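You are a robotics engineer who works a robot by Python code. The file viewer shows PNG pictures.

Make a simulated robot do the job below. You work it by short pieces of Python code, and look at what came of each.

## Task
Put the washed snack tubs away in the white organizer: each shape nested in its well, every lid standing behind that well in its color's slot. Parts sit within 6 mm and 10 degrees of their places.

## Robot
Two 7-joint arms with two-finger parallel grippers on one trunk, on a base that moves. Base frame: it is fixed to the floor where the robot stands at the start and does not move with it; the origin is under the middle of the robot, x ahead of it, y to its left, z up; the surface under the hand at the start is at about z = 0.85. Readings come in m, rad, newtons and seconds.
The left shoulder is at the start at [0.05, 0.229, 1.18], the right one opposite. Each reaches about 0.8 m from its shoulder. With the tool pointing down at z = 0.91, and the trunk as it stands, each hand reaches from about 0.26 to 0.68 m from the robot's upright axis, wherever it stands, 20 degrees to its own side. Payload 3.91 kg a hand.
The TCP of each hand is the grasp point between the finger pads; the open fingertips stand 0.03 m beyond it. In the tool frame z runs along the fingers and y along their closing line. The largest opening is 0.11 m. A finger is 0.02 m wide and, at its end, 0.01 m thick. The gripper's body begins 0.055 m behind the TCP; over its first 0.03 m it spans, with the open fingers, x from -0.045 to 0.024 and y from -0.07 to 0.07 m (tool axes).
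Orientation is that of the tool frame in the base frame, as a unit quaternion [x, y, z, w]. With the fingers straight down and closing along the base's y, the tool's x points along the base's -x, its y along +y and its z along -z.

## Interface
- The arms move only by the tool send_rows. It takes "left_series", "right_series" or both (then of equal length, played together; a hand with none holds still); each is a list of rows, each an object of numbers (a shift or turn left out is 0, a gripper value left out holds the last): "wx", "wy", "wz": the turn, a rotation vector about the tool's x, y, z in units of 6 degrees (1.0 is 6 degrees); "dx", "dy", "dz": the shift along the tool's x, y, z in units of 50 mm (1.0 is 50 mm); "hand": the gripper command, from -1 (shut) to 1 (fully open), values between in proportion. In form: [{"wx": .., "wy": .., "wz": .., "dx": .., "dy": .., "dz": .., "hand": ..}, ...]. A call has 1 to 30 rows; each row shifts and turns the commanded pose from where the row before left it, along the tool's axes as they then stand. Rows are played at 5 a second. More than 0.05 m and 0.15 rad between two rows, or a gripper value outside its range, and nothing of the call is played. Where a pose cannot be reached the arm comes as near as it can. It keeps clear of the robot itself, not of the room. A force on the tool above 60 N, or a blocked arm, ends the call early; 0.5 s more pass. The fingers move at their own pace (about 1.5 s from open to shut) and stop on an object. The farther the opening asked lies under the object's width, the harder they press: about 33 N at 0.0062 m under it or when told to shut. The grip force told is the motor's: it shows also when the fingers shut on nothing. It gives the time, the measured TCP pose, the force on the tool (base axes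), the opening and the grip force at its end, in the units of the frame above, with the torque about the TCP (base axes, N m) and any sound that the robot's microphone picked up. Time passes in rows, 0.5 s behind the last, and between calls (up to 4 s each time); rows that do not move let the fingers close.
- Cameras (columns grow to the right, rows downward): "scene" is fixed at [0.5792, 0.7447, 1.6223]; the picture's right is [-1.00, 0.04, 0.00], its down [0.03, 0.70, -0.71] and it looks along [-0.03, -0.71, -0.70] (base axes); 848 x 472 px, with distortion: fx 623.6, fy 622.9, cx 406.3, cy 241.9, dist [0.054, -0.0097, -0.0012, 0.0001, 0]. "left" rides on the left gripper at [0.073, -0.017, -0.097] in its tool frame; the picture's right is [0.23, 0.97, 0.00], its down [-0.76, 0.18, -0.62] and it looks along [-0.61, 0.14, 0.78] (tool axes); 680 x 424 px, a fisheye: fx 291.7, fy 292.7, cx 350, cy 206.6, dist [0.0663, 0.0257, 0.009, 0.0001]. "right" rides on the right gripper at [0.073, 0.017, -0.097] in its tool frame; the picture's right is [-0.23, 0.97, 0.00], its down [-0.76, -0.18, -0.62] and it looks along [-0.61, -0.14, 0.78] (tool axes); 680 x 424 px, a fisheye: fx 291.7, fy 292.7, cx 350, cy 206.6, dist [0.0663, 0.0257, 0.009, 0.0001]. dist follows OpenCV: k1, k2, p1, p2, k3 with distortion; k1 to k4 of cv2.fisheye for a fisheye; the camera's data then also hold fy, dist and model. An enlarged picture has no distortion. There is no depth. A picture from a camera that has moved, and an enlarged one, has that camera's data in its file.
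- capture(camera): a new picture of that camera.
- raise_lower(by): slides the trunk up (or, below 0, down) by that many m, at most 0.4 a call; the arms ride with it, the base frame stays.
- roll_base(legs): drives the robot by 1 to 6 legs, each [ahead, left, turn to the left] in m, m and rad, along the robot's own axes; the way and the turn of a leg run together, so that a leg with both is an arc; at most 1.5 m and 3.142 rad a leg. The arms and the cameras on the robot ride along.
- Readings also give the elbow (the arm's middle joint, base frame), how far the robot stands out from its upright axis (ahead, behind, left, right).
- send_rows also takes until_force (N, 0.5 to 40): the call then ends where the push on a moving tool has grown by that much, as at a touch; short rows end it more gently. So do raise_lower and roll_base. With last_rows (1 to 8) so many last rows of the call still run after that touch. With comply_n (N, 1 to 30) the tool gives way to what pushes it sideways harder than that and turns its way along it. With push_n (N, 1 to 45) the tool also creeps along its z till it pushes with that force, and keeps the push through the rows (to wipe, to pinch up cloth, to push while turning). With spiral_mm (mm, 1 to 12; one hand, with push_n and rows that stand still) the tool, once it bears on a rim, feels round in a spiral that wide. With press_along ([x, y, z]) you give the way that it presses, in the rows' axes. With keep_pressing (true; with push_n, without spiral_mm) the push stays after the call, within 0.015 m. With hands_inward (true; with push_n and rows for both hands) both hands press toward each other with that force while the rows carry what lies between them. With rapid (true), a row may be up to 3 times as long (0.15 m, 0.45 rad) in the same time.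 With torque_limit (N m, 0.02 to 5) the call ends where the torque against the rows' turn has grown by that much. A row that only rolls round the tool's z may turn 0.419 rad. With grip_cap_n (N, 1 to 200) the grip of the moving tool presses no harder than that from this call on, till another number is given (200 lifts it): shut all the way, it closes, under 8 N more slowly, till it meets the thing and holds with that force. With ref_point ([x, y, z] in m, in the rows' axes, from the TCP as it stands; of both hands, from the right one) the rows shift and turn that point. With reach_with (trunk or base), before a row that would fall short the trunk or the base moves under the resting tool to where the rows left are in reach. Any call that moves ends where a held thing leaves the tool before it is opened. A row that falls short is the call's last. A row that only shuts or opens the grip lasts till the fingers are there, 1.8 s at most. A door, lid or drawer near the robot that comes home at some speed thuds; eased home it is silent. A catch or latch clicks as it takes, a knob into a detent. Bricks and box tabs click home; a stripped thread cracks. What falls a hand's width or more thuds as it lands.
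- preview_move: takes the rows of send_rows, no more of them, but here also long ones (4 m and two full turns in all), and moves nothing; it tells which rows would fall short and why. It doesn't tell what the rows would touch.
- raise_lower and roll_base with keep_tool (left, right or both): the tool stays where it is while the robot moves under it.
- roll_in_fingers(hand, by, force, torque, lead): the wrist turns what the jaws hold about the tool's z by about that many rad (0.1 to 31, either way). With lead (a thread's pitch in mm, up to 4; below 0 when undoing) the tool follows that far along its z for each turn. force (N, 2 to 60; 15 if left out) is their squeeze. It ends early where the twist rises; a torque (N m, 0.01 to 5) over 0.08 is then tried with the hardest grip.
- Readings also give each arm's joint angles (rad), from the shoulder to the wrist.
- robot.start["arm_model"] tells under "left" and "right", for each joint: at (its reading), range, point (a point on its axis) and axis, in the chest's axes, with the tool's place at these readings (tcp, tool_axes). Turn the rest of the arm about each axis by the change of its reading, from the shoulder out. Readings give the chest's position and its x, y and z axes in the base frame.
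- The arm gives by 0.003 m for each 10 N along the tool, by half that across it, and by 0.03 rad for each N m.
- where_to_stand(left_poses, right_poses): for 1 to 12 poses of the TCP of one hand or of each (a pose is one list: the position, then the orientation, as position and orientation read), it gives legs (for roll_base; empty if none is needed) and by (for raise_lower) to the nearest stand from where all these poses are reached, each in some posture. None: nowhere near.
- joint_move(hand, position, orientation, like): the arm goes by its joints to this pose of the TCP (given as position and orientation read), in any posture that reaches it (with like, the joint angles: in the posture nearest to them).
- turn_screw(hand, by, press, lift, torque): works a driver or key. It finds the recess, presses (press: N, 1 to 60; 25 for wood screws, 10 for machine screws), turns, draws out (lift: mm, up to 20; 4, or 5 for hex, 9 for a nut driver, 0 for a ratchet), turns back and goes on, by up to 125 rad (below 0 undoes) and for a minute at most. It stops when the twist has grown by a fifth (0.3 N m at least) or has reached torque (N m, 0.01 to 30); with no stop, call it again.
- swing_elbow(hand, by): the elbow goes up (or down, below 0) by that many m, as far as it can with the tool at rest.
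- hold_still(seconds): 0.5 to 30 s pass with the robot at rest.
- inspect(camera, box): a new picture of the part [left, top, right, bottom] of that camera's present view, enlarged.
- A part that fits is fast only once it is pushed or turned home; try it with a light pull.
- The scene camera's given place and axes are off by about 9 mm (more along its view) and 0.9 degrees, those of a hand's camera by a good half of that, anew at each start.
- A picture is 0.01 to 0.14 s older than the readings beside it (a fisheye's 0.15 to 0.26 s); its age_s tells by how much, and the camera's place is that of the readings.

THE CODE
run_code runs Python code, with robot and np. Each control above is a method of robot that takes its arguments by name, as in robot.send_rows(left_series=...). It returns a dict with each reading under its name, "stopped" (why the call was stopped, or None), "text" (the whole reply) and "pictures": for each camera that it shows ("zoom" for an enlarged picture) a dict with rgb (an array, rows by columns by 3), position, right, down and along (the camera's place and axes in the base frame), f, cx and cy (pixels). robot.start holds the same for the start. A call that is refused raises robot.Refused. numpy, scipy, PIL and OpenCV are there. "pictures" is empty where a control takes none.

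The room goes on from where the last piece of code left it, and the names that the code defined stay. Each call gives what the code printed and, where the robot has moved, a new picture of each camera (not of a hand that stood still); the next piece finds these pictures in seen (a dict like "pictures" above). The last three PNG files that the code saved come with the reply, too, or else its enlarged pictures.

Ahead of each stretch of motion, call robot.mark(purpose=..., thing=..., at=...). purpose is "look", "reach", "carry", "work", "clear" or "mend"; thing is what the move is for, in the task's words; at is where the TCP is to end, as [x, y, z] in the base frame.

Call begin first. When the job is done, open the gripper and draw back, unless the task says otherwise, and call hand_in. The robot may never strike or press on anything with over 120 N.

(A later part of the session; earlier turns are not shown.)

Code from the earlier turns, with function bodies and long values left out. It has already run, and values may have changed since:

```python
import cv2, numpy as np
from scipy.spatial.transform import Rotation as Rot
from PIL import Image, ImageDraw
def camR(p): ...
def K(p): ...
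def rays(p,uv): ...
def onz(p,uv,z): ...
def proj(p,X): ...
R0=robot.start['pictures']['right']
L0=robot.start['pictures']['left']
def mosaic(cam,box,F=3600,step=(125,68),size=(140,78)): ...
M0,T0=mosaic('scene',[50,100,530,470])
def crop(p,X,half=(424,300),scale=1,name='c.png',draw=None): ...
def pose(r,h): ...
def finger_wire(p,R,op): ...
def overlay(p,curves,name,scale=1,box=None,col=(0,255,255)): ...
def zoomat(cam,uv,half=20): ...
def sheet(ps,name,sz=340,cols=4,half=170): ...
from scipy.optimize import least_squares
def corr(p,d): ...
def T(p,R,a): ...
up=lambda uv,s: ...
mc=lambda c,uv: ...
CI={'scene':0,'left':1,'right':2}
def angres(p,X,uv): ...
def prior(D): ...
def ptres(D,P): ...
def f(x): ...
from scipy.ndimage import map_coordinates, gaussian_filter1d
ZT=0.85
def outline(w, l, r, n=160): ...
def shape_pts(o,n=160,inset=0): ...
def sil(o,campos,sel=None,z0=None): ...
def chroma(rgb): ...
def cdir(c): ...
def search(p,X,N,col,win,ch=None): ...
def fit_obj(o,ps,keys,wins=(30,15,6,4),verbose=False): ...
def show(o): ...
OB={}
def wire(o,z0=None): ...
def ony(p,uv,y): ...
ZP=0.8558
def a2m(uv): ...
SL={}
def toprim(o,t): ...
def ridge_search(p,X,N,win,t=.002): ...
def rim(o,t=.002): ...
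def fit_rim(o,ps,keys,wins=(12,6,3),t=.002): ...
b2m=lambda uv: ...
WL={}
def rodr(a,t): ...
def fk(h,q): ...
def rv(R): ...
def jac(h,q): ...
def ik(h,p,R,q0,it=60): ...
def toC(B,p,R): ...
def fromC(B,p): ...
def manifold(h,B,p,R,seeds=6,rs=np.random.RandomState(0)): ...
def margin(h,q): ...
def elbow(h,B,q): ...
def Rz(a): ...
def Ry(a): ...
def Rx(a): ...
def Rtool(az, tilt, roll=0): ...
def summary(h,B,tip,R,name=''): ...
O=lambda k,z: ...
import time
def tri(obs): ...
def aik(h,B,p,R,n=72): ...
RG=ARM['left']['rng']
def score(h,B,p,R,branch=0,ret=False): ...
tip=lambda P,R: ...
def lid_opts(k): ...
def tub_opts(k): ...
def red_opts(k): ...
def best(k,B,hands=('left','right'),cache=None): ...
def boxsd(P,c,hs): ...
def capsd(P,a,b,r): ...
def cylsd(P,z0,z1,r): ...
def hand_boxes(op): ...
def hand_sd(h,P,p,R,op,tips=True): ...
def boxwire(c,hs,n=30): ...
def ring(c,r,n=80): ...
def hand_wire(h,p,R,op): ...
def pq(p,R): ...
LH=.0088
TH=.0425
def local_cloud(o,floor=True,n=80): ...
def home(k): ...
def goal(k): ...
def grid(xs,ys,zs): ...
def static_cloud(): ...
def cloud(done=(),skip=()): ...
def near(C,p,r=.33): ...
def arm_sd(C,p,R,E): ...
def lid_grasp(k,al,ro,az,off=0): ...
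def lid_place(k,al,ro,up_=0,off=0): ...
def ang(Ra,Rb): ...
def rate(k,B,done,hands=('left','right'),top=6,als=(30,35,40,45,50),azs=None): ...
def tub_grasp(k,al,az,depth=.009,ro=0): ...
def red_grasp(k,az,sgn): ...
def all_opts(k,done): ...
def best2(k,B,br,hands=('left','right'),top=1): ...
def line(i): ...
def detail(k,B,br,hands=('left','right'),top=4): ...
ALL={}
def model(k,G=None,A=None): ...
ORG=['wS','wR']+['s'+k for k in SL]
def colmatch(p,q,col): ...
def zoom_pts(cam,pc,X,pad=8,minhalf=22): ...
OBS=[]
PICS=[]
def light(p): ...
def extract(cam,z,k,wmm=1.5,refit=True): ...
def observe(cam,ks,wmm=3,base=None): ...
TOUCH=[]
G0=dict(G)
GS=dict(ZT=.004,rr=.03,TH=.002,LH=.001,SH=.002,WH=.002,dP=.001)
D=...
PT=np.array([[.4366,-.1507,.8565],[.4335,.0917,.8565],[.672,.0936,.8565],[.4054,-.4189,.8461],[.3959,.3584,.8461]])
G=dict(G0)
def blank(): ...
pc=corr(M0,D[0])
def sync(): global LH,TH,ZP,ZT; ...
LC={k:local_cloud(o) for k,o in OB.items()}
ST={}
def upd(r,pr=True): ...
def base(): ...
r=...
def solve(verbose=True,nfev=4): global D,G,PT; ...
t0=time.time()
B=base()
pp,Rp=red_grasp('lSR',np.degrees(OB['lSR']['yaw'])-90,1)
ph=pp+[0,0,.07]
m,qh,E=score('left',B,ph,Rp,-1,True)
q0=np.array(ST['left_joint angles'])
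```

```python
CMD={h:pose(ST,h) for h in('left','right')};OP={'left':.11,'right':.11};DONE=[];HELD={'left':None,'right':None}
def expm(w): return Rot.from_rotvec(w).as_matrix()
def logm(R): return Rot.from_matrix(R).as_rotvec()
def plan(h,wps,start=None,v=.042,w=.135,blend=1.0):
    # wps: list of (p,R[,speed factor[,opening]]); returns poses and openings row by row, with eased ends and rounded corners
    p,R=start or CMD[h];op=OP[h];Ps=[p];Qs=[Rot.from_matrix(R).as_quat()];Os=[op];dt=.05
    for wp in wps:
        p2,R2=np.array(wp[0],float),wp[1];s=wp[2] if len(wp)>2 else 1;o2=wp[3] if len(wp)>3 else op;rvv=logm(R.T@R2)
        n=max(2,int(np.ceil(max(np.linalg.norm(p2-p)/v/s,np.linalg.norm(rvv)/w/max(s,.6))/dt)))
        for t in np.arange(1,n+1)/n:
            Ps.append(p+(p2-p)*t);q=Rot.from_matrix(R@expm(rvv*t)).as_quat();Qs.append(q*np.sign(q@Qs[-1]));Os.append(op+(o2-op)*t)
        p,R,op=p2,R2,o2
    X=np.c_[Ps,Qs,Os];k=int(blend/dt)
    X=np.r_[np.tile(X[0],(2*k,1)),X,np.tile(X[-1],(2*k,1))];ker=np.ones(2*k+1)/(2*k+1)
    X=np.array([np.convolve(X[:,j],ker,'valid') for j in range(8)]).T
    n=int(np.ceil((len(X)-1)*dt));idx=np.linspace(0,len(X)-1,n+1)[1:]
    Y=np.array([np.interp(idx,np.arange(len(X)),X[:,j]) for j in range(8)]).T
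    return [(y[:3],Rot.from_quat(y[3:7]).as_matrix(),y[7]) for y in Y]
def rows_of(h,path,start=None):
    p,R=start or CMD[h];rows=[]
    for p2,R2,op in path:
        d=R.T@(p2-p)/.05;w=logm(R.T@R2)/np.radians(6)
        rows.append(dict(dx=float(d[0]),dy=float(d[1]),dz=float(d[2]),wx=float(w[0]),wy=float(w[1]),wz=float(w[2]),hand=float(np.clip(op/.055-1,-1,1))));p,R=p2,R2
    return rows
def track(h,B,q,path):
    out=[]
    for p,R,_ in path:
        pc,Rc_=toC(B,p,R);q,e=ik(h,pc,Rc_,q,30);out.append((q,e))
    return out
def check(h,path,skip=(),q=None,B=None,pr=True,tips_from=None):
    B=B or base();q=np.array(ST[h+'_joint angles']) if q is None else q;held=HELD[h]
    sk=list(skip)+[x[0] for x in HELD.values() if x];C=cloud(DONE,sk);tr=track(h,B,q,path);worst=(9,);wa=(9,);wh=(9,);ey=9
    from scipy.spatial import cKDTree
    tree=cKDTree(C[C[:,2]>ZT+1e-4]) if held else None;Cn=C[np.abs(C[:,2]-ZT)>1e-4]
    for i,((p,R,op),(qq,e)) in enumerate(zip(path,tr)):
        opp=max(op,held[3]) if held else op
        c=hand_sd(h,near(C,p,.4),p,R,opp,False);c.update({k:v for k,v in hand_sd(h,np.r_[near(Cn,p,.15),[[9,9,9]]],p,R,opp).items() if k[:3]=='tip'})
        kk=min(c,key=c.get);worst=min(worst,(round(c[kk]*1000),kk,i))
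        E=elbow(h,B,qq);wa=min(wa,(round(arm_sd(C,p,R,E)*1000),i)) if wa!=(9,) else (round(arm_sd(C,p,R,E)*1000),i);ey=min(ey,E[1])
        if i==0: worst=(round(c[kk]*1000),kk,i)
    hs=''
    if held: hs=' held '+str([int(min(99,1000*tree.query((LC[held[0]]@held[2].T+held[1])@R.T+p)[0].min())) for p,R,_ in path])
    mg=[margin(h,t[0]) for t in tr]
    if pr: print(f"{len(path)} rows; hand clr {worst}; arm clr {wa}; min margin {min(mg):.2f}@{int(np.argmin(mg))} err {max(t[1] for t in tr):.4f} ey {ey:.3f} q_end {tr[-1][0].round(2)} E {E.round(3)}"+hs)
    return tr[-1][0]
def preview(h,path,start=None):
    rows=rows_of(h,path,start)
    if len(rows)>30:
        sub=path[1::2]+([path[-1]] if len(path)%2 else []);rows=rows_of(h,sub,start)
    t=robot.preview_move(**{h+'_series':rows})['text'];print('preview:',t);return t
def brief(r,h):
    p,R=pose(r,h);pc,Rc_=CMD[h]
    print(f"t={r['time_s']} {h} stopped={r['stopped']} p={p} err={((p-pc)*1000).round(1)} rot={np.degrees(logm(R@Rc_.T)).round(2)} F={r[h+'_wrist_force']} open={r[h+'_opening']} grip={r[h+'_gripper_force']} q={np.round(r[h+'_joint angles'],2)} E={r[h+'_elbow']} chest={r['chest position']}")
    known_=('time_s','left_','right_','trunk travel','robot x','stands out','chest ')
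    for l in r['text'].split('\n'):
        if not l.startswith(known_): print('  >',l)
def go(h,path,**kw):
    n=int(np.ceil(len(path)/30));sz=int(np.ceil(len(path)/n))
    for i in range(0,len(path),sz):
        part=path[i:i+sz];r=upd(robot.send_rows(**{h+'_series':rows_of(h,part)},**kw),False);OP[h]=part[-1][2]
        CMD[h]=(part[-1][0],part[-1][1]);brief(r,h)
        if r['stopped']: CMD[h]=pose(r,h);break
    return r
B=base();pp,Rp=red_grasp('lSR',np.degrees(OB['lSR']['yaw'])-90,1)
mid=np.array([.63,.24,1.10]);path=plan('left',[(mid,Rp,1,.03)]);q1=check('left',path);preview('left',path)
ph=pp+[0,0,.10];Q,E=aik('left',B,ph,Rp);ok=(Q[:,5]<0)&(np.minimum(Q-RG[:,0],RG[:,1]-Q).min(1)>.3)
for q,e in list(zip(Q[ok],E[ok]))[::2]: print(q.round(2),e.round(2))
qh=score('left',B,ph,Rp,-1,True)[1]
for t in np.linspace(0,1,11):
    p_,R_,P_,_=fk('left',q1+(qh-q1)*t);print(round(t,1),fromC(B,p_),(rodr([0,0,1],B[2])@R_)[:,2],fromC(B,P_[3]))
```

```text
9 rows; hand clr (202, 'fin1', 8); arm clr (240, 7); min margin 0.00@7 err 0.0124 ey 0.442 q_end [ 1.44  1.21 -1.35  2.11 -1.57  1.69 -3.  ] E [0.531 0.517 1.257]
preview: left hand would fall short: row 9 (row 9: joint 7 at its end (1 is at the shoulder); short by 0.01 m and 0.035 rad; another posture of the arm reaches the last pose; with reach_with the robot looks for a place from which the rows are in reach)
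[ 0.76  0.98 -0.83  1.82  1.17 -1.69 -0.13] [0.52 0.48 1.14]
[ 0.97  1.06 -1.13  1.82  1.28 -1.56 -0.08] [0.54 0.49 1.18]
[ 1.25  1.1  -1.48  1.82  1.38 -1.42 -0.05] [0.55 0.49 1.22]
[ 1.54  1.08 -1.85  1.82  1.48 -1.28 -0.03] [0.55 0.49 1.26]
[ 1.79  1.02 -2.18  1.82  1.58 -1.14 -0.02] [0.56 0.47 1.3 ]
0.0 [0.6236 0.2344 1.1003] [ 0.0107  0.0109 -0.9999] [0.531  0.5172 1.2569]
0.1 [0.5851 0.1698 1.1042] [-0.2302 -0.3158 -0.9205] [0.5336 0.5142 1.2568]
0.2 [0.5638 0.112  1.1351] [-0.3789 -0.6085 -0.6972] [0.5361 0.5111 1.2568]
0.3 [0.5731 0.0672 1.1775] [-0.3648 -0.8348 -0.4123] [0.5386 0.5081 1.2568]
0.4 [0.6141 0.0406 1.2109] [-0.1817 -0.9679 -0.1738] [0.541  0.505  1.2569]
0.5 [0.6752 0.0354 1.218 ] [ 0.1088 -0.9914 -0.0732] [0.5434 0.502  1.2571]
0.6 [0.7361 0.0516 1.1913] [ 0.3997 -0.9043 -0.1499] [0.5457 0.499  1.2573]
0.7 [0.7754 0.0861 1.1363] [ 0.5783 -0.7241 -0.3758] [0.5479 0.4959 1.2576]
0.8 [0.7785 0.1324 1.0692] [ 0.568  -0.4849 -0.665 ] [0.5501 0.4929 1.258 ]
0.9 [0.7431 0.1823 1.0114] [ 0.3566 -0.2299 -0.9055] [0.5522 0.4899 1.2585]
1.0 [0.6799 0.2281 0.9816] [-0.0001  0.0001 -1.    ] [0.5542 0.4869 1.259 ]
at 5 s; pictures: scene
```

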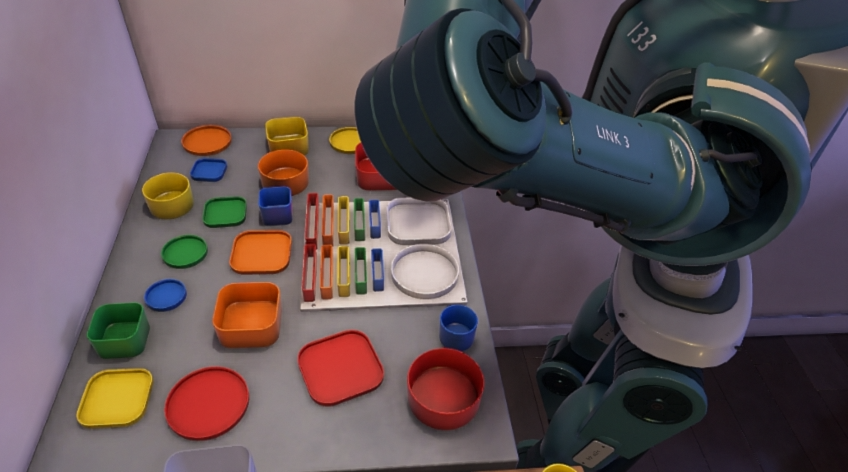

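```python
def fkw(h,B,q):
    p_,R_,P_,_=fk(h,np.array(q,float));return fromC(B,p_),rodr([0,0,1],B[2])@R_
pm,Rm=fkw('left',B,[1.55,1.1,-1.7,1.75,-.7,.55,-1.3]);print(pm,Rm[:,2])
path=plan('left',[(pm,Rm,1,.03)]);q1=check('left',path);t=preview('left',path)
a=pm;b=ph;dev=0
for s in np.linspace(0,1,11):
    p_,R_=fkw('left',B,q1+(qh-q1)*s);dev=max(dev,capsd(p_[None],a,b,0)[0])
print('dev',dev)
if 'short' not in t and dev<.17:
    r=go('left',path)
    if not r['stopped']:
        r=upd(robot.joint_move(hand='left',position=[float(x) for x in ph],orientation=[float(x) for x in Rot.from_matrix(Rp).as_quat()],like=[float(x) for x in qh]),False);CMD['left']=(ph,Rp);brief(r,'left')
```

```text
[0.7099 0.0672 1.1356] [ 0.0092 -0.8974 -0.441 ]
17 rows; hand clr (228, 'side', 16); arm clr (254, 16); min margin 0.29@0 err 0.0000 ey 0.440 q_end [ 1.6   1.1  -1.76  1.75 -0.65  0.54 -1.33] E [0.552 0.49  1.269]
preview: every row is in reach
dev 0.12148110618271656
t=8.8 left stopped=None p=[0.7098 0.0687 1.1366] err=[-0.1  1.5  1. ] rot=[-0.05 -0.09  0.1 ] F=[0.5, -0.4, -1.5] open=0.0296 grip=0.0 q=[ 1.6   1.1  -1.76  1.75 -0.65  0.53 -1.33] E=[0.5546, 0.4903, 1.2684] chest=[0.1553, 0.1273, 1.2675]
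  > left joints allow a turn about the tool's z of: [1.92, -5.061]
t=12.2 left stopped=None p=[0.6794 0.2277 0.9813] err=[-0.5 -0.4 -0.3] rot=[-0.29 -0.22 -0.18] F=[0.4, 0.0, 0.5] open=0.0296 grip=0.1 q=[ 1.57  1.08 -1.89  1.83  1.49 -1.26 -0.03] E=[0.556, 0.4867, 1.2623] chest=[0.1557, 0.1273, 1.2698]
at 12 s; pictures: scene, left
```

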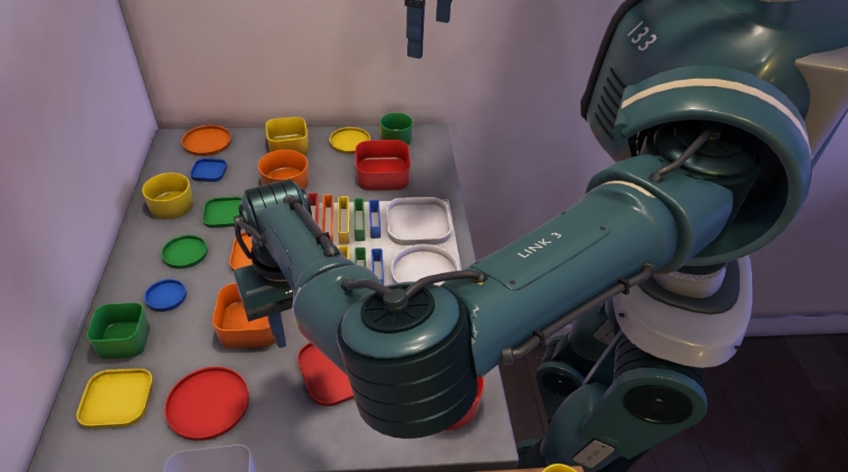

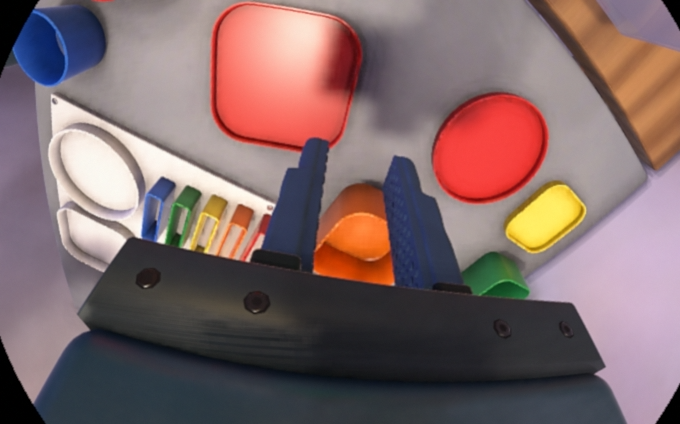

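```python
observe('left',['lSR','lRR','tRB','lSY','wR','sRB','sRG','sRY','sRO'],2)
solve()
pc=corr(PICS[-1][1],D[1]);z=zoom_pts('left',pc,rim(model('lSR'))[0]);overlay(corr(z,D[1]),wire(model('lSR')),'a.png',1.5)
z=zoom_pts('left',pc,rim(model('lRR'))[0]);overlay(corr(z,D[1]),wire(model('lRR')),'b.png',1.5)
```

```text
left lSR:98[-0.8  1.  -0.7] lRR:158[-1.3  3.3  0.3] lSY:110[ 0.8  3.  -1.6] wR:108[-0.6  2.2  3.5] sRB:107[-3.4 -6.5 -4.9] sRG:93[-0.6  2.9  3. ] sRY:87[-0.7  3.3  3.2] sRO:82[-0.8  4.2  3.7]
cost 194.1 [(3.6, 'left', 5, 'lRR'), (5.6, 'right', 3, 'sRB'), (54.1, 'left', 5, 'sRB'), (74.3, 'left', 5, 'lSR')]
[[-4.41 -2.16  6.41 -0.24 -1.78  0.13]
 [-1.85 -1.68  6.95  0.17  0.26  0.37]
 [ 2.5  -5.64 -2.37 -0.   -0.43  0.3 ]]
ZT=848.4(0.9) dP=5.9(0.8) TH=44.6(0.7) LH=8.1(0.7) SH=28.8(0.7) WH=15.0(0.7) w0=104.1(0.1) dw=12.0(0.0) lw=6.3(0.1) rr=248.0(2.1) ox=492.1(0.4) oy=-27.5(0.4) oyaw=11.5(1.4) row=62.2(0.1) sx0=78.3(0.1) sp=27.6(0.0) ww=112.3(0.1) wr=30.2(0.4) sw=18.7(0.1)
lRO:911.6,-361.8 lSB:891.6,-261.8,-6.9 lRY:616.3,-354.8 lSG:843.2,-136.0,3.8 lRG:896.0,-35.8 lSO:767.1,-30.2,-1.2 lRB:906.9,61.6 lSY:933.5,245.5,0.1 lRR:809.3,259.8 lSR:629.0,210.5,20.5 tSY:743.2,-340.3,9.5 tRG:519.2,-360.8 tSR:551.8,-243.2,0.3 tRO:741.0,-223.2 tRY:942.9,-161.7 tSB:747.7,-126.7,4.6 tSO:766.9,123.5,-0.4 tSG:949.6,144.4,1.5 tRB:452.7,163.3 tRR:483.7,266.2
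views {3: array([ 1.31, -0.45,  0.11,  0.06, -0.03, -0.01]), 4: array([ 0.21,  0.29, -1.6 ,  0.02, -0.13, -0.08]), 5: array([-0.42,  0.16,  1.69,  0.05, -0.1 , -0.25])}
at 12 s; pictures: a.png, b.png
```

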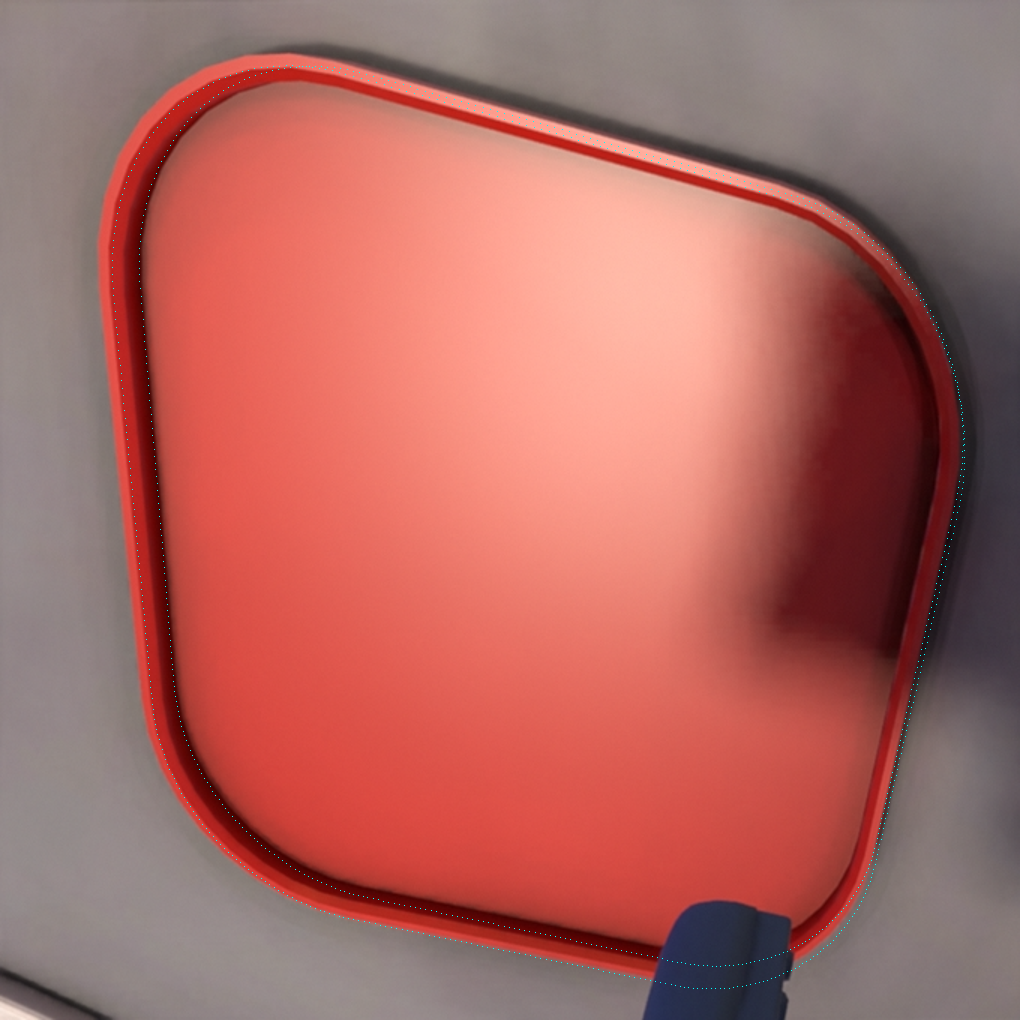

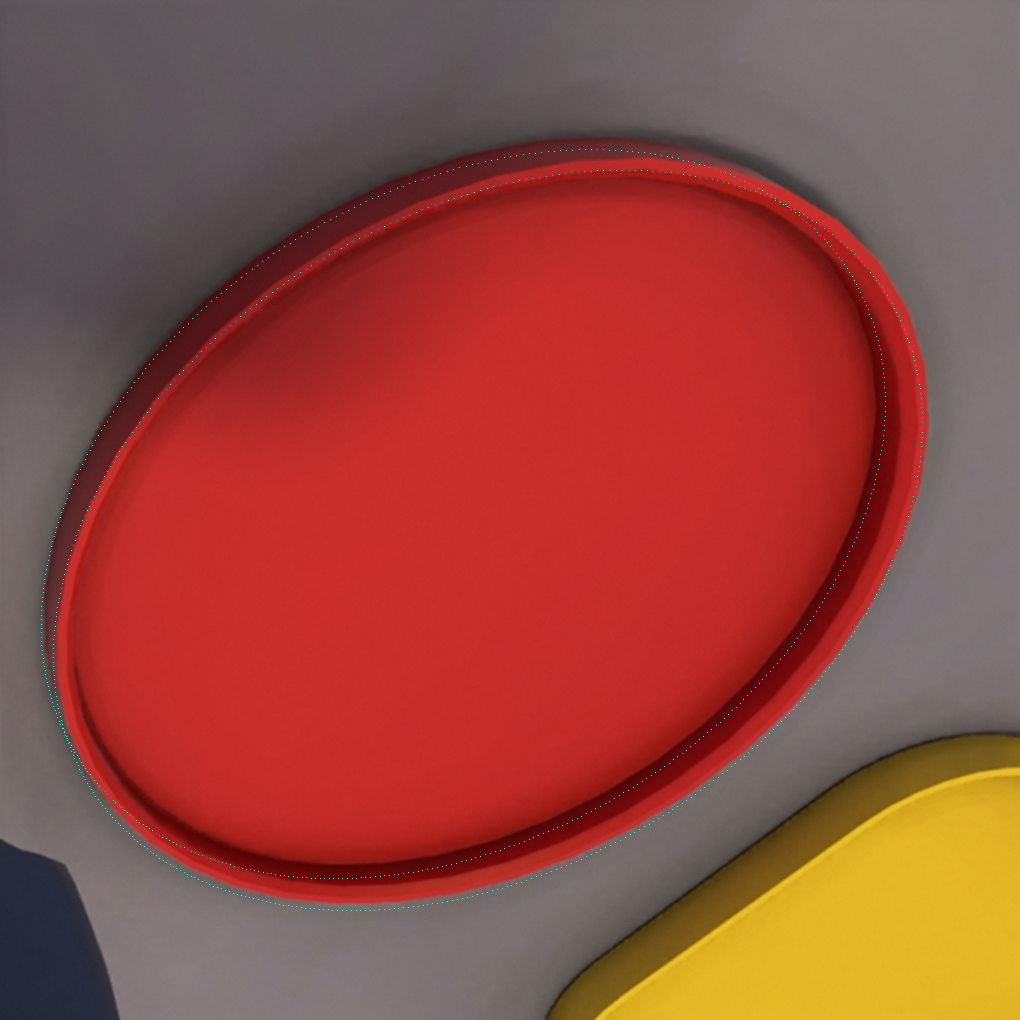

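```python
OBS[:]=[e for e in OBS if (e['view'],e['k']) not in((5,'sRB'),(5,'lSR'),(3,'sRB'),(4,'sRB'))]
def sil3(o,p,R,campos,sel=None,n=160):
    P2,N2=shape_pts(dict(o,x=0,y=0,yaw=0),n);c=R.T@(np.array(campos)-p)
    if sel is None:
        fac=((c[:2]-P2)*N2).sum(1)>0
        sel=np.where(fac,0,o['h']) if c[2]>o['h'] else (np.where(fac,o['h'],0) if c[2]<0 else np.where(np.arange(len(P2))%2,o['h'],0))
    X=np.c_[P2,sel]@R.T+p;Tn=np.c_[-N2[:,1],N2[:,0],0*sel]@R.T
    return X,Tn,sel
def edge_search(pc,X,Tn,cen,col,win):
    if pc.get('ch') is None: pc['ch']=chroma(pc['rgb'])
    ch=pc['ch'];uv=proj(pc,X);t=proj(pc,X+Tn*1e-4)-uv;t/=np.linalg.norm(t,axis=1)[:,None];n=np.c_[t[:,1],-t[:,0]]
    n*=np.sign(((uv-proj(pc,cen))*n).sum(1))[:,None]
    ss=np.arange(-win-4,win+4.01,.5);q=uv[:,None]+n[:,None]*ss[None,:,None]
    H,W=ch.shape[:2];inside=(q[...,0].min(1)>0)&(q[...,1].min(1)>0)&(q[...,0].max(1)<W-1)&(q[...,1].max(1)<H-1)
    v=np.stack([map_coordinates(ch[...,k],[q[...,1],q[...,0]],order=1) for k in range(3)],-1)-1/3
    lum=map_coordinates(pc['rgb'].max(2),[q[...,1],q[...,0]],order=1,output=float)
    d=cdir(col)-1/3;L=np.linalg.norm(d);d/=L;sig=v@d/L;perp=np.linalg.norm(v-(v@d)[...,None]*d,axis=-1)/L
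    g=-gaussian_filter1d(np.minimum(sig,.75),2,axis=1,order=1);g[:,:8]=0;g[:,-8:]=0
    i=g.argmax(1);ar=np.arange(len(i));io=np.clip(i+8,0,len(ss)-1);ii=np.clip(i-8,0,len(ss)-1)
    ok=inside&(sig[ar,ii]>.3)&(sig[ar,io]<.3)&(sig[ar,ii]-sig[ar,io]>.2)&(perp[ar,io]<.35)&(perp[ar,ii]<.6)&(i>8)&(i<len(ss)-9)&(lum[ar,io]>45)
    return uv+n*ss[i][:,None],n,ok
def visible(pc,X,h):
    # not hidden by that hand's own parts
    p,R=pose(ST,h);op=ST[h+'_opening'];ts=np.linspace(.08,.97,40);L=((pc['position']+(X[:,None]-pc['position'])*ts[None,:,None]).reshape(-1,3)-p)@R
    d=np.min([boxsd(L,*b) for k,b in hand_boxes(op).items() if k[:3] in('tip','fin','car','rai')],0).reshape(len(X),-1);return d.min(1)>.001
def fit_pose(k,p,R,pcs,sd=(.005,.005,.005,.05,.05,.05),wins=(4,2,1,.7),h=None,grow=.0001):
    o=model(k);o=dict(o,w=o['w']+2*grow);x=np.zeros(6);sd=np.array(sd);cen0=p+R[:,2]*o['h']/2
    def ps(x): Rn=expm(x[3:])@R;return cen0+x[:3]-Rn[:,2]*o['h']/2,Rn
    for wm in wins:
        obs=[];pp_,Rr=ps(x)
        for pc in pcs:
            X,Tn,sel=sil3(o,pp_,Rr,pc['position']);ppm=pc['f']/np.linalg.norm(X-pc['position'],axis=1)/1000
            q,n,ok=edge_search(pc,X,Tn,cen0+x[:3],o['col'],max(2.5,wm*np.median(ppm)))
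            if h: ok&=visible(pc,X,h)
            obs.append((pc,sel,q,n,ok,ppm))
        def f(x):
            pp_,Rr=ps(x);return np.concatenate([(((proj(pc,sil3(o,pp_,Rr,pc['position'],sel)[0])-q)*n).sum(1)/ppm)[ok] for pc,sel,q,n,ok,ppm in obs]+[x/sd*.3])
        s=least_squares(f,x,x_scale=sd,loss='soft_l1',f_scale=.25);x=s.x
    print(k,'fit d',(x[:3]*1000).round(1),'rot',np.degrees(x[3:]).round(1),'n',[int(o_[4].sum()) for o_ in obs],'med',np.median(np.abs(s.fun)).round(2))
    return ps(x)
def wire3(k,p,R):
    o=model(k);P2,_=shape_pts(dict(o,x=0,y=0,yaw=0),400);return [np.c_[P2,np.full(len(P2),z)]@R.T+p for z in(0,o['h'])]
def shot(cam,X,dv=0,pad=10):
    b=robot.capture(camera=cam)['pictures'][cam];pc=corr(b,D[CI[cam]]+dv);z=zoom_pts(cam,pc,X,pad);return corr(z,D[CI[cam]]+dv) if z else None
p_,R_=home('lSR');z=shot('left',np.vstack(wire3('lSR',p_,R_)));p1,R1=fit_pose('lSR',p_,R_,[z],sd=(.005,.005,.005,.001,.001,.03),h='left');print(p1)
overlay(z,wire3('lSR',p1,R1),'a.png',1.2)
p_,R_=home('lRR');z=shot('left',np.vstack(wire3('lRR',p_,R_)));p2,R2=fit_pose('lRR',p_,R_,[z],sd=(.005,.005,.005,.001,.001,.03),h='left');print(p2)
```

```text
lSR fit d [-1.3  0.4  0.7] rot [0.  0.  0.3] n [115] med 0.1
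[0.6277 0.2109 0.8491]
lRR fit d [-0.3  1.2 -0.3] rot [-0.1  0.1 -0. ] n [155] med 0.07
[0.809  0.261  0.8481]
at 12 s; pictures: a.png
```

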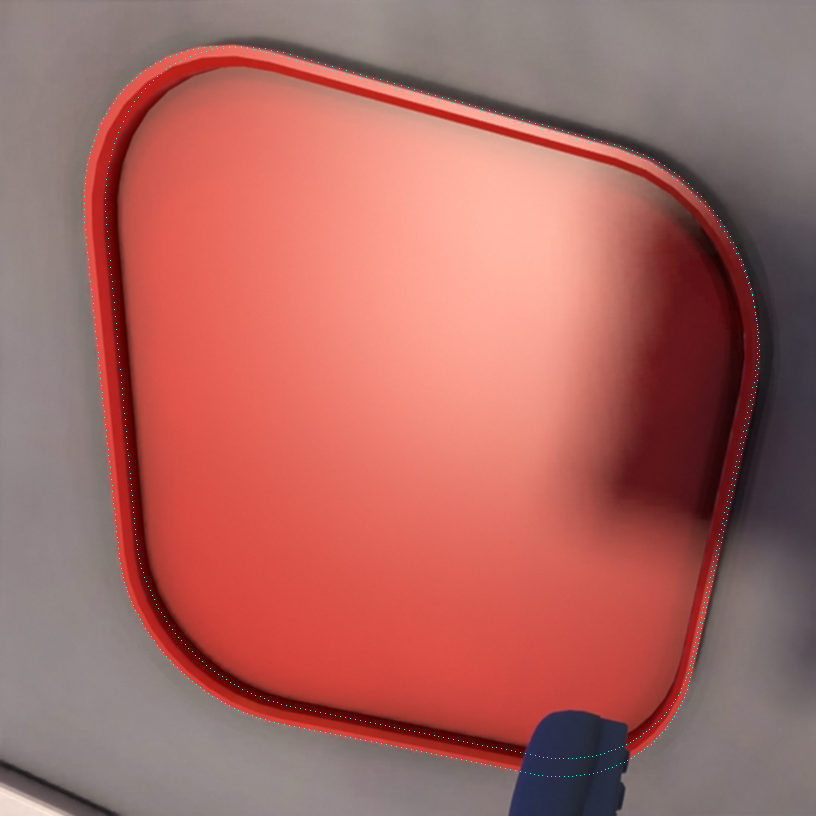

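```python
OB['lSR'].update(x=p1[0],y=p1[1]);pp,Rp=red_grasp('lSR',20.7-90,1);pp[2]=.8555+.03
path=plan('left',[(pp+[0,0,.02],Rp,.8,.018),(pp,Rp,.3,.018)]);check('left',path,['lSR']);r=go('left',path)
r=upd(robot.send_rows(left_series=[dict(dz=.001/.05)]*9,until_force=2.5),False);brief(r,'left')
z=shot('left',np.array([pp+[0,0,-.03]+a for a in([.03,.03,0],[-.03,-.03,0],[.03,-.03,0],[-.03,.03,.02])]));overlay(z,[],'a.png',1)
```

```text
6 rows; hand clr (7, 'tip1', 5); arm clr (151, 5); min margin 0.61@5 err 0.0000 ey 0.464 q_end [ 1.39  0.98 -1.96  1.68  1.39 -1.05 -0.01] E [0.566 0.464 1.228]
t=13.8 left stopped=None p=[0.6792 0.2306 0.8849] err=[ 0.8  0.5 -0.6] rot=[0.16 0.03 0.08] F=[0.5, 0.2, -0.1] open=0.0179 grip=0.1 q=[ 1.37  0.98 -1.95  1.67  1.38 -1.05 -0.01] E=[0.5666, 0.4623, 1.2268] chest=[0.1553, 0.127, 1.2727]
  > left joints allow a turn about the tool's z of: [2.967, -2.967]
t=15.2 left stopped=stopped in row 5 (left hand): the force on the tool changed by as much as was asked; the commanded pose now lies on the row's line, as far along as the tool got p=[0.6787 0.2301 0.8828] err=[ 0.3 -0.  -2.7] rot=[0.16 0.03 0.08] F=[0.0, -0.1, 0.5] open=0.018 grip=0.0 q=[ 1.36  0.98 -1.95  1.67  1.38 -1.05 -0.02] E=[0.5654, 0.4623, 1.2268] chest=[0.1553, 0.127, 1.2727]
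  > left joints allow a turn about the tool's z of: [2.967, -2.967]
  > stopped in row 5 (left hand): the force on the tool changed by as much as was asked; the commanded pose now lies on the row's line, as far along as the tool got
at 15 s; pictures: scene, left, a.png
```

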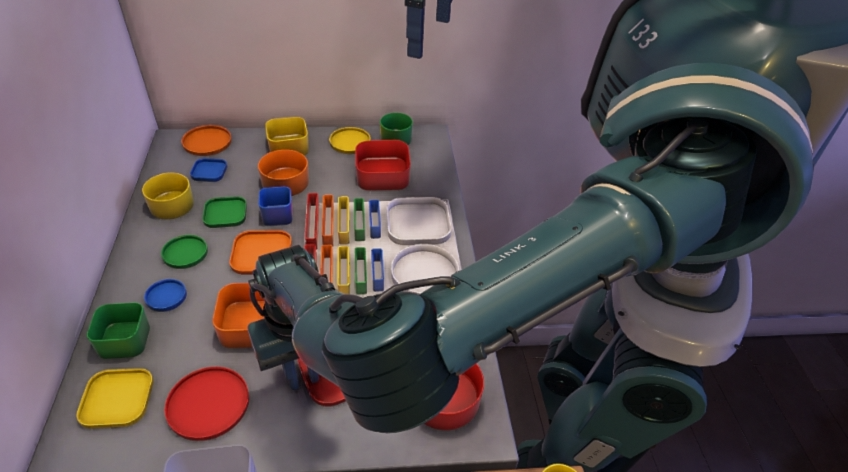

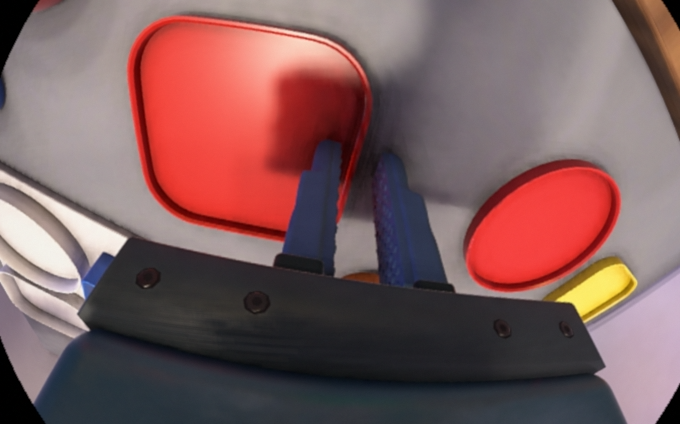

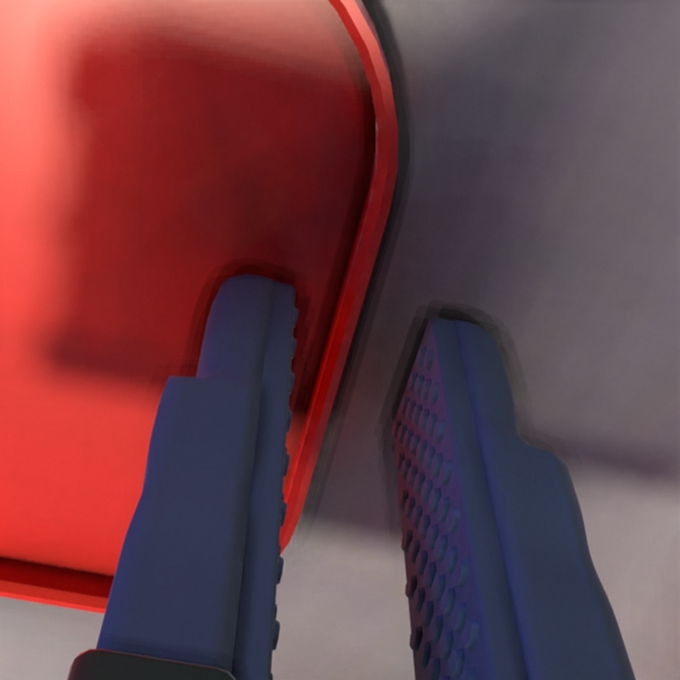

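```python
def inhand(h,k,p0,R0,name=None,**kw):
    pt,Rt=pose(ST,h);z=shot(h,np.vstack(wire3(k,p0,R0)));p,R=fit_pose(k,p0,R0,[z],h=h,**kw)
    if name: overlay(z,wire3(k,p,R),name,1.2)
    tp,tR=Rt.T@(p-pt),Rt.T@R;print('in tool frame',(tp*1000).round(1),'axis',tR[:,2].round(3),'xaxis',tR[:,0].round(3));return tp,tR
inhand('left','lSR',p1,R1,wins=(3,2,1,.7))
CMD['left']=(np.array([pp[0],pp[1],.8831]),Rp)
r=upd(robot.send_rows(left_series=[dict(dz=-.0003/.05,hand=-1),dict(hand=-1)]),False);OP['left']=0;brief(r,'left')
tp,tR=inhand('left','lSR',p1,R1,'a.png',wins=(3,2,1,.7))
```

```text
lSR fit d [ 0.2 -0.3  0.2] rot [-0.3 -0.  -0.1] n [108] med 0.14
in tool frame [ -0.3 -54.4  33.5] axis [ 0.007  0.003 -1.   ] xaxis [-0.     1.     0.003]
t=16.2 left stopped=None p=[0.6769 0.2294 0.8832] err=[-1.5 -0.7  0.1] rot=[0.13 0.19 0.08] F=[0.8, 0.8, 0.0] open=0.0011 grip=33.3 q=[ 1.36  0.98 -1.95  1.67  1.38 -1.05 -0.01] E=[0.5654, 0.4623, 1.2268] chest=[0.1553, 0.127, 1.2727]
  > left joints allow a turn about the tool's z of: [2.967, -2.967]
lSR fit d [-1.6 -2.  -2.6] rot [-1.2 -2.5  1.3] n [100] med 0.11
in tool frame [ -1.3 -54.6  36.8] axis [ 0.038 -0.035 -0.999] xaxis [ 0.025  0.999 -0.034]
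at 16 s; pictures: scene, left, a.png
```

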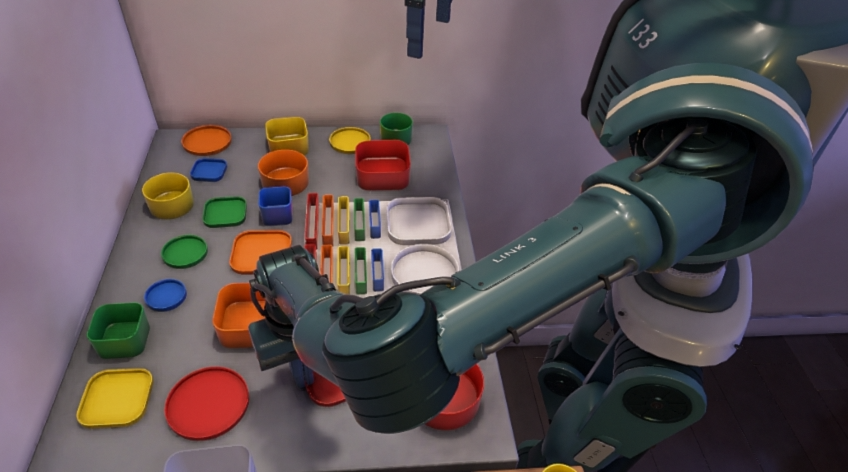

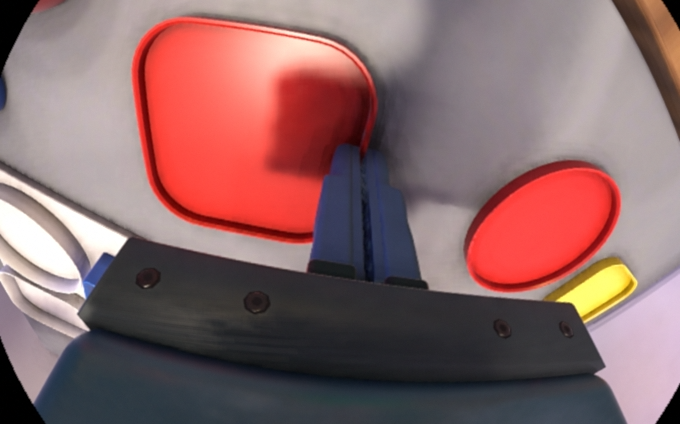

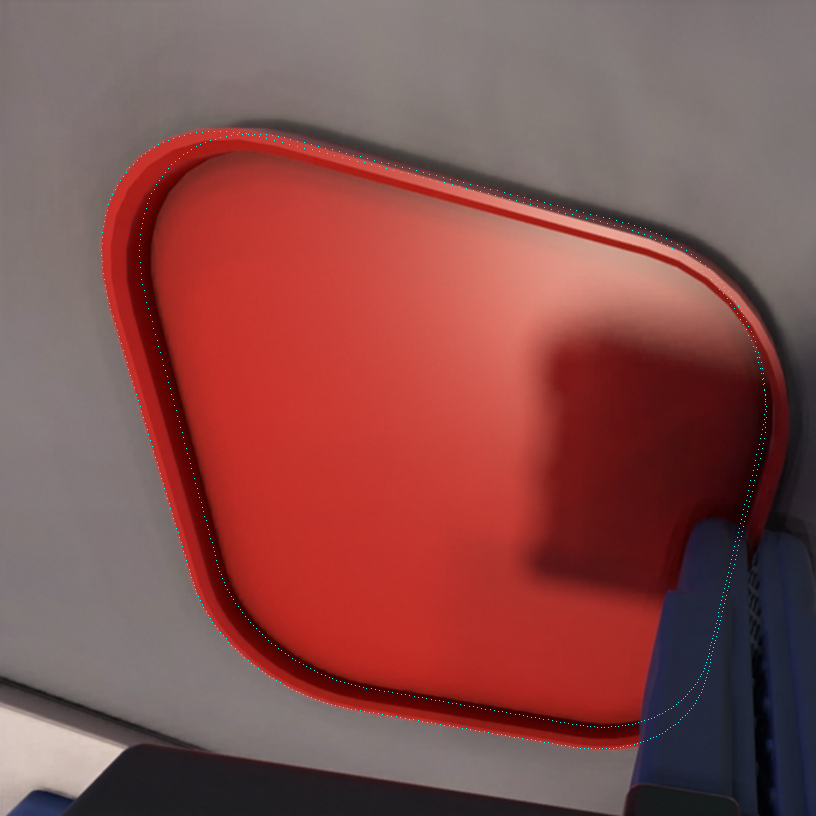

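```python
MOUNT={}
for h,pic in(('left',L0),('right',R0)):
    pt,Rt=pose(robot.start,h);MOUNT[h]=(Rt.T@(pic['position']-pt),camR(pic)@Rt)
print(MOUNT)
def rebase(pic,h,pR_=None):
    pt,Rt=pR_ or CMD[h];q=dict(pic);q['position']=pt+Rt@MOUNT[h][0];q['right'],q['down'],q['along']=MOUNT[h][1]@Rt.T;return q
def cam_now(cam,dv=0):
    b=robot.capture(camera=cam)['pictures'][cam]
    return corr(rebase(b,cam) if cam!='scene' else b,D[CI[cam]]+dv)
def shot(cam,X,dv=0,pad=10):
    z=zoom_pts(cam,cam_now(cam,dv),X,pad)
    return None if z is None else corr(rebase(z,cam) if cam!='scene' else z,D[CI[cam]]+dv)
def visible(pc,X,h):
    p,R=CMD[h];op=ST[h+'_opening'];ts=np.linspace(.08,.97,40);L=((pc['position']+(X[:,None]-pc['position'])*ts[None,:,None]).reshape(-1,3)-p)@R
    d=np.min([boxsd(L,*b) for k,b in hand_boxes(op).items() if k[:3] in('tip','fin','car','rai')],0).reshape(len(X),-1);return d.min(1)>.001
def inhand(h,k,tp,tR,name=None,**kw):
    pt,Rt=CMD[h];p0,R0_=pt+Rt@tp,Rt@tR;z=shot(h,np.vstack(wire3(k,p0,R0_)));p,R=fit_pose(k,p0,R0_,[z],h=h,**kw)
    if name: overlay(z,wire3(k,p,R),name,1.2)
    tp,tR=Rt.T@(p-pt),Rt.T@R;print('in tool frame',(tp*1000).round(1),'axis',tR[:,2].round(3),'xaxis',tR[:,0].round(3));return tp,tR
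tp0=np.array([0,-.0541,.0331]);tR0=Rp.T@R1
tp,tR=inhand('left','lSR',tp0,tR0,'a.png',wins=(3,2,1,.7))
HELD['left']=('lSR',tp0,tR0,0.002)
def lid_tool_pose(k,tp,tR,Rq_nom,up_):
    # tool pose that stands the held lid upright in its slot, up_ above the floor
    s=model('s'+k[1:]);o=model(k);ex=Rz(np.degrees(s['yaw']))[:,0];n=Rq_nom@tR[:,2];tgt=ex*np.sign(n@ex)
    ax=np.cross(n,tgt);R=(expm(ax/np.linalg.norm(ax)*np.arcsin(np.linalg.norm(ax))) if np.linalg.norm(ax)>1e-9 else np.eye(3))@Rq_nom
    if not o['round']:
        ey=np.cross([0,0,1],ex);a=R@tR[:,0];t=np.arctan2(a@[0,0,1],a@ey);t=(t+np.pi/4)%(np.pi/2)-np.pi/4;R=expm(-ex*t)@R
    c=tp+tR[:,2]*o['h']/2;return np.array([s['x'],s['y'],s['z']+o['w']/2+up_])-R@c,R
pq_,Rq=lid_tool_pose('lSR',tp0,tR0,Rtool(.6,90,-90),.036);print(pq_,Rq)
p0=CMD['left'][0]
Rm=Rp@expm(logm(Rp.T@Rq)*.55)
path=plan('left',[(p0+[0,0,.07],Rp,.7),(np.array([.67,.10,1.045]),Rm),(pq_+[0,0,.03],Rq),(pq_,Rq,.5)]);check('left',path);preview('left',path)
```

```text
{'left': (array([ 0.0723, -0.0181, -0.0972]), array([[ 0.2259,  0.9742, -0.002 ],
       [-0.7618,  0.1753, -0.6237],
       [-0.6073,  0.1423,  0.7817]])), 'right': (array([ 0.0724,  0.018 , -0.0962]), array([[-0.2281,  0.9737,  0.0005],
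       [-0.7623, -0.1782, -0.6223],
       [-0.6058, -0.1423,  0.7828]]))}
lSR fit d [ 0.4 -1.5 -1. ] rot [-0.3 -0.2 -0.2] n [104] med 0.13
in tool frame [ -1.6 -54.3  34.1] axis [ 0.006 -0.002 -1.   ] xaxis [-0.001  1.    -0.002]
[ 0.6526 -0.0878  0.8914] [[ 0.0117 -0.0006  0.9999]
 [-0.9999  0.0022  0.0117]
 [-0.0022 -1.     -0.0006]]
28 rows; hand clr (-18, 'wrist', 27); arm clr (-18, 27); min margin 0.00@22 err 0.1081 ey 0.183 q_end [ 0.05 -0.4  -0.32  1.18 -1.84 -0.87  3.  ] E [0.274 0.185 0.991] held [8, 28, 38, 50, 54, 61, 69, 76, 83, 89, 91, 92, 96, 99, 99, 99, 99, 99, 92, 84, 76, 68, 60, 51, 41, 26, 13, 8]
preview: left hand would fall short: row 25, 26, 27, 28 (row 25: joint 7 at its end (1 is at the shoulder); short by 0.021 m and 0.122 rad; another posture of the arm reaches the last pose; with reach_with the robot looks for a place from which the rows are in reach)
at 16 s; pictures: scene, a.png
```

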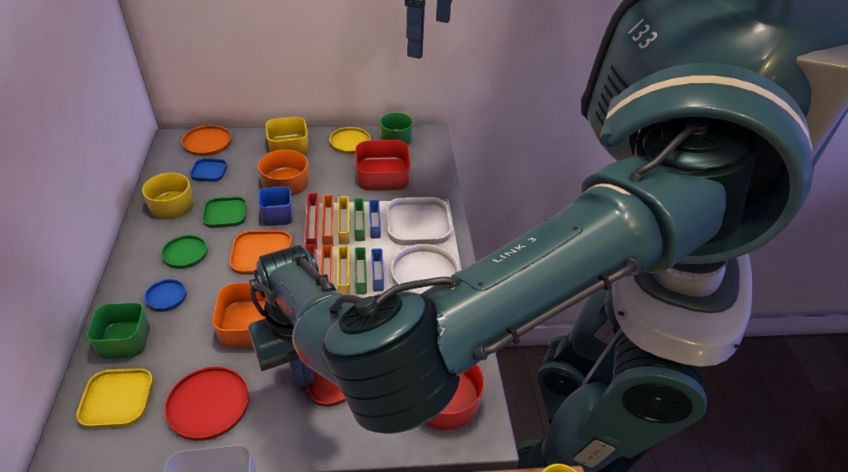

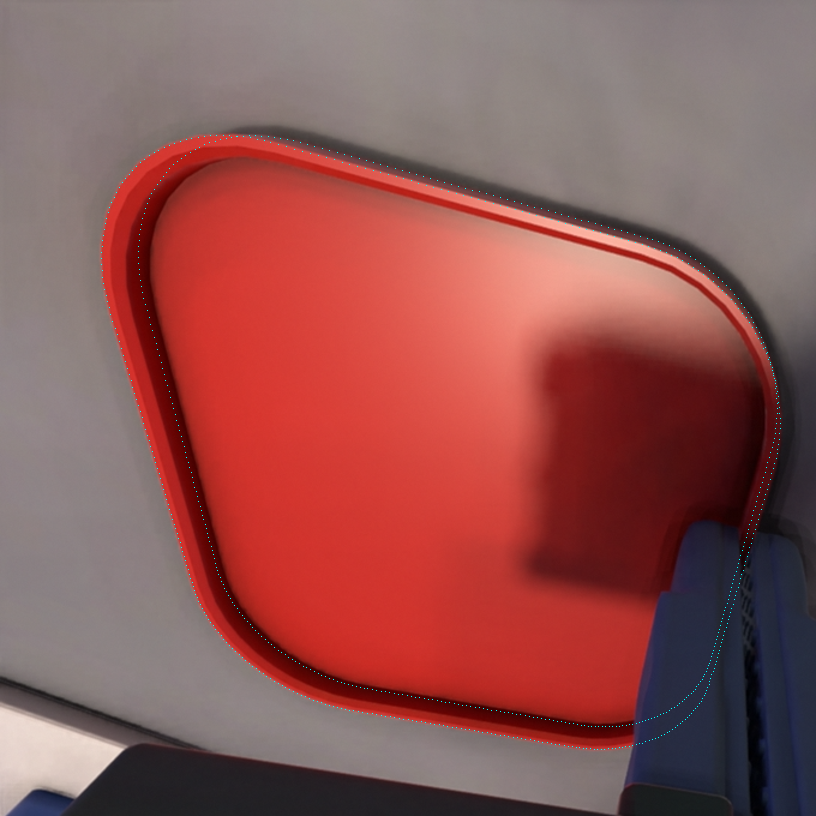

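```python
for i in range(2):
    r=robot.capture(camera='left');pic=r['pictures']['left'];print([k for k in r if k!='pictures'][:6],pic['position'],pic['along'])
pt,Rt=pose(ST,'left');print('reading',Rt.T@(pic['position']-pt),(camR(pic)@Rt).round(4))
pt,Rt=CMD['left'];print('cmd',Rt.T@(pic['position']-pt),(camR(pic)@Rt).round(4))
pic=PICS[5][1];print('cmd hover',Rp.T@(pic['position']-ph),(camR(pic)@Rp).round(4))
pq_,Rq=lid_tool_pose('lSR',tp0,tR0,Rtool(.6,90,90),.036);print(pq_,Rq)
Rm=Rp@expm(logm(Rp.T@Rq)*.55)
path=plan('left',[(p0+[0,0,.07],Rp,.7),(np.array([.67,.10,1.045]),Rm),(pq_+[0,0,.03],Rq),(pq_,Rq,.5)]);q=check('left',path);preview('left',path)
p2=plan('left',[(pq_-[0,0,.036],Rq,.3)],start=(pq_,Rq));check('left',p2,q=q);blank()
```

```text
['stopped', 'text', 'taken'] [0.6368 0.292  0.9802] [ 0.3454 -0.5144 -0.7849]
['stopped', 'text', 'taken'] [0.6368 0.292  0.9802] [ 0.3454 -0.5144 -0.7849]
reading [ 0.0731 -0.0155 -0.0967] [[ 0.2261  0.9741 -0.002 ]
 [-0.7626  0.1757 -0.6225]
 [-0.6061  0.1423  0.7826]]
cmd [ 0.0726 -0.017  -0.0971] [[ 0.2274  0.9738 -0.0005]
 [-0.7644  0.1781 -0.6196]
 [-0.6033  0.1413  0.7849]]
cmd hover [ 0.074  -0.014  -0.0971] [[ 0.2198  0.9756  0.0013]
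 [-0.7594  0.172  -0.6274]
 [-0.6123  0.1369  0.7786]]
[ 0.6526 -0.088   0.9996] [[-0.0112 -0.0005  0.9999]
 [ 0.9999 -0.0022  0.0112]
 [ 0.0022  1.      0.0006]]
18 rows; hand clr (12, 'tip1', 0); arm clr (83, 17); min margin 0.09@14 err 0.0000 ey 0.128 q_end [ 1.35 -0.18 -2.29  1.27  0.24 -1.88  0.74] E [0.533 0.128 1.194] held [8, 29, 38, 49, 58, 52, 48, 48, 51, 53, 48, 42, 38, 36, 35, 26, 13, 8]
preview: every row is in reach
5 rows; hand clr (25, 'rail', 4); arm clr (48, 4); min margin 0.13@0 err 0.0000 ey 0.124 q_end [ 1.26 -0.21 -2.33  1.14  0.22 -1.83  0.77] E [0.518 0.124 1.167] held [6, 5, 4, 4, 4]
at 16 s; pictures: scene, blank.png
```

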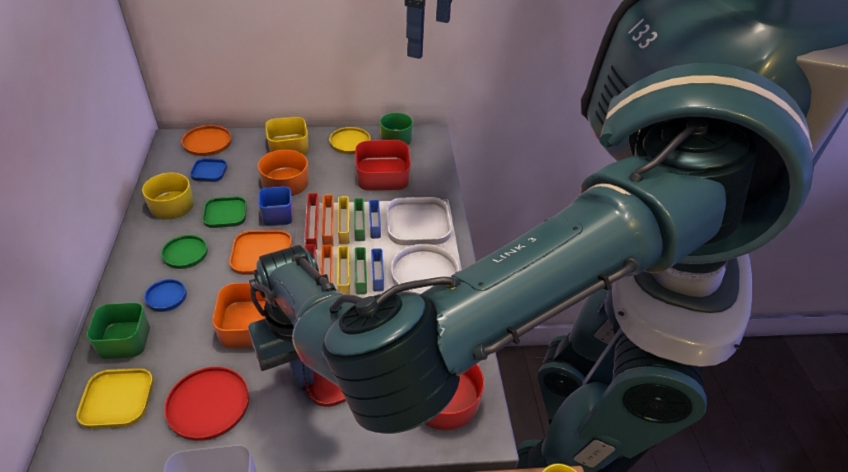

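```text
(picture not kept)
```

```python
for h,s in(('left',-1),('right',1)):
    Rm_=np.array([[-s*.2278,.9737,0],[-.7622,-s*.1783,-.6223],[-.6059,-s*.1418,.7828]]);U,_,Vt=np.linalg.svd(Rm_);MOUNT[h+'0']=MOUNT[h]
def other_cloud(h):
    o='left' if h=='right' else 'right';p,R=CMD[o];E=np.array(ST[o+'_elbow']);W=p-.19*R[:,2]
    return np.vstack([hand_wire(o,p,R,ST[o+'_opening'])[::3]]+[ring(W+(E-W)*t,.055,24) for t in np.linspace(0,1,7)])
def self_clear(h,path,q=None):
    Bc=base();C=other_cloud(h);tr=track(h,Bc,np.array(ST[h+'_joint angles']) if q is None else q,path)
    d=[min(min(hand_sd(h,C,p,R,op).values()),arm_sd(C,p,R,elbow(h,Bc,qq))) for (p,R,op),(qq,e) in zip(path,tr)];print('other arm clearance',round(min(d),3),int(np.argmin(d)));return min(d)
if self_clear('left',path)>.03:
    robot.mark(purpose='carry',thing='red square lid',at=[float(a) for a in pq_-[0,0,.036]])
    r=go('left',path)
```

```text
other arm clearance 0.057 12
t=20.3 left stopped=None p=[ 0.6532 -0.0883  1.0001] err=[ 0.6 -0.3  0.5] rot=[-0.24  0.14  0.27] F=[0.1, 0.6, -0.4] open=0.0011 grip=33.3 q=[ 1.33 -0.16 -2.24  1.26  0.2  -1.89  0.71] E=[0.5357, 0.1314, 1.188] chest=[0.1553, 0.1268, 1.2726]
  > left joints allow a turn about the tool's z of: [3.84, -2.967]
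at 20 s; pictures: scene, left
```

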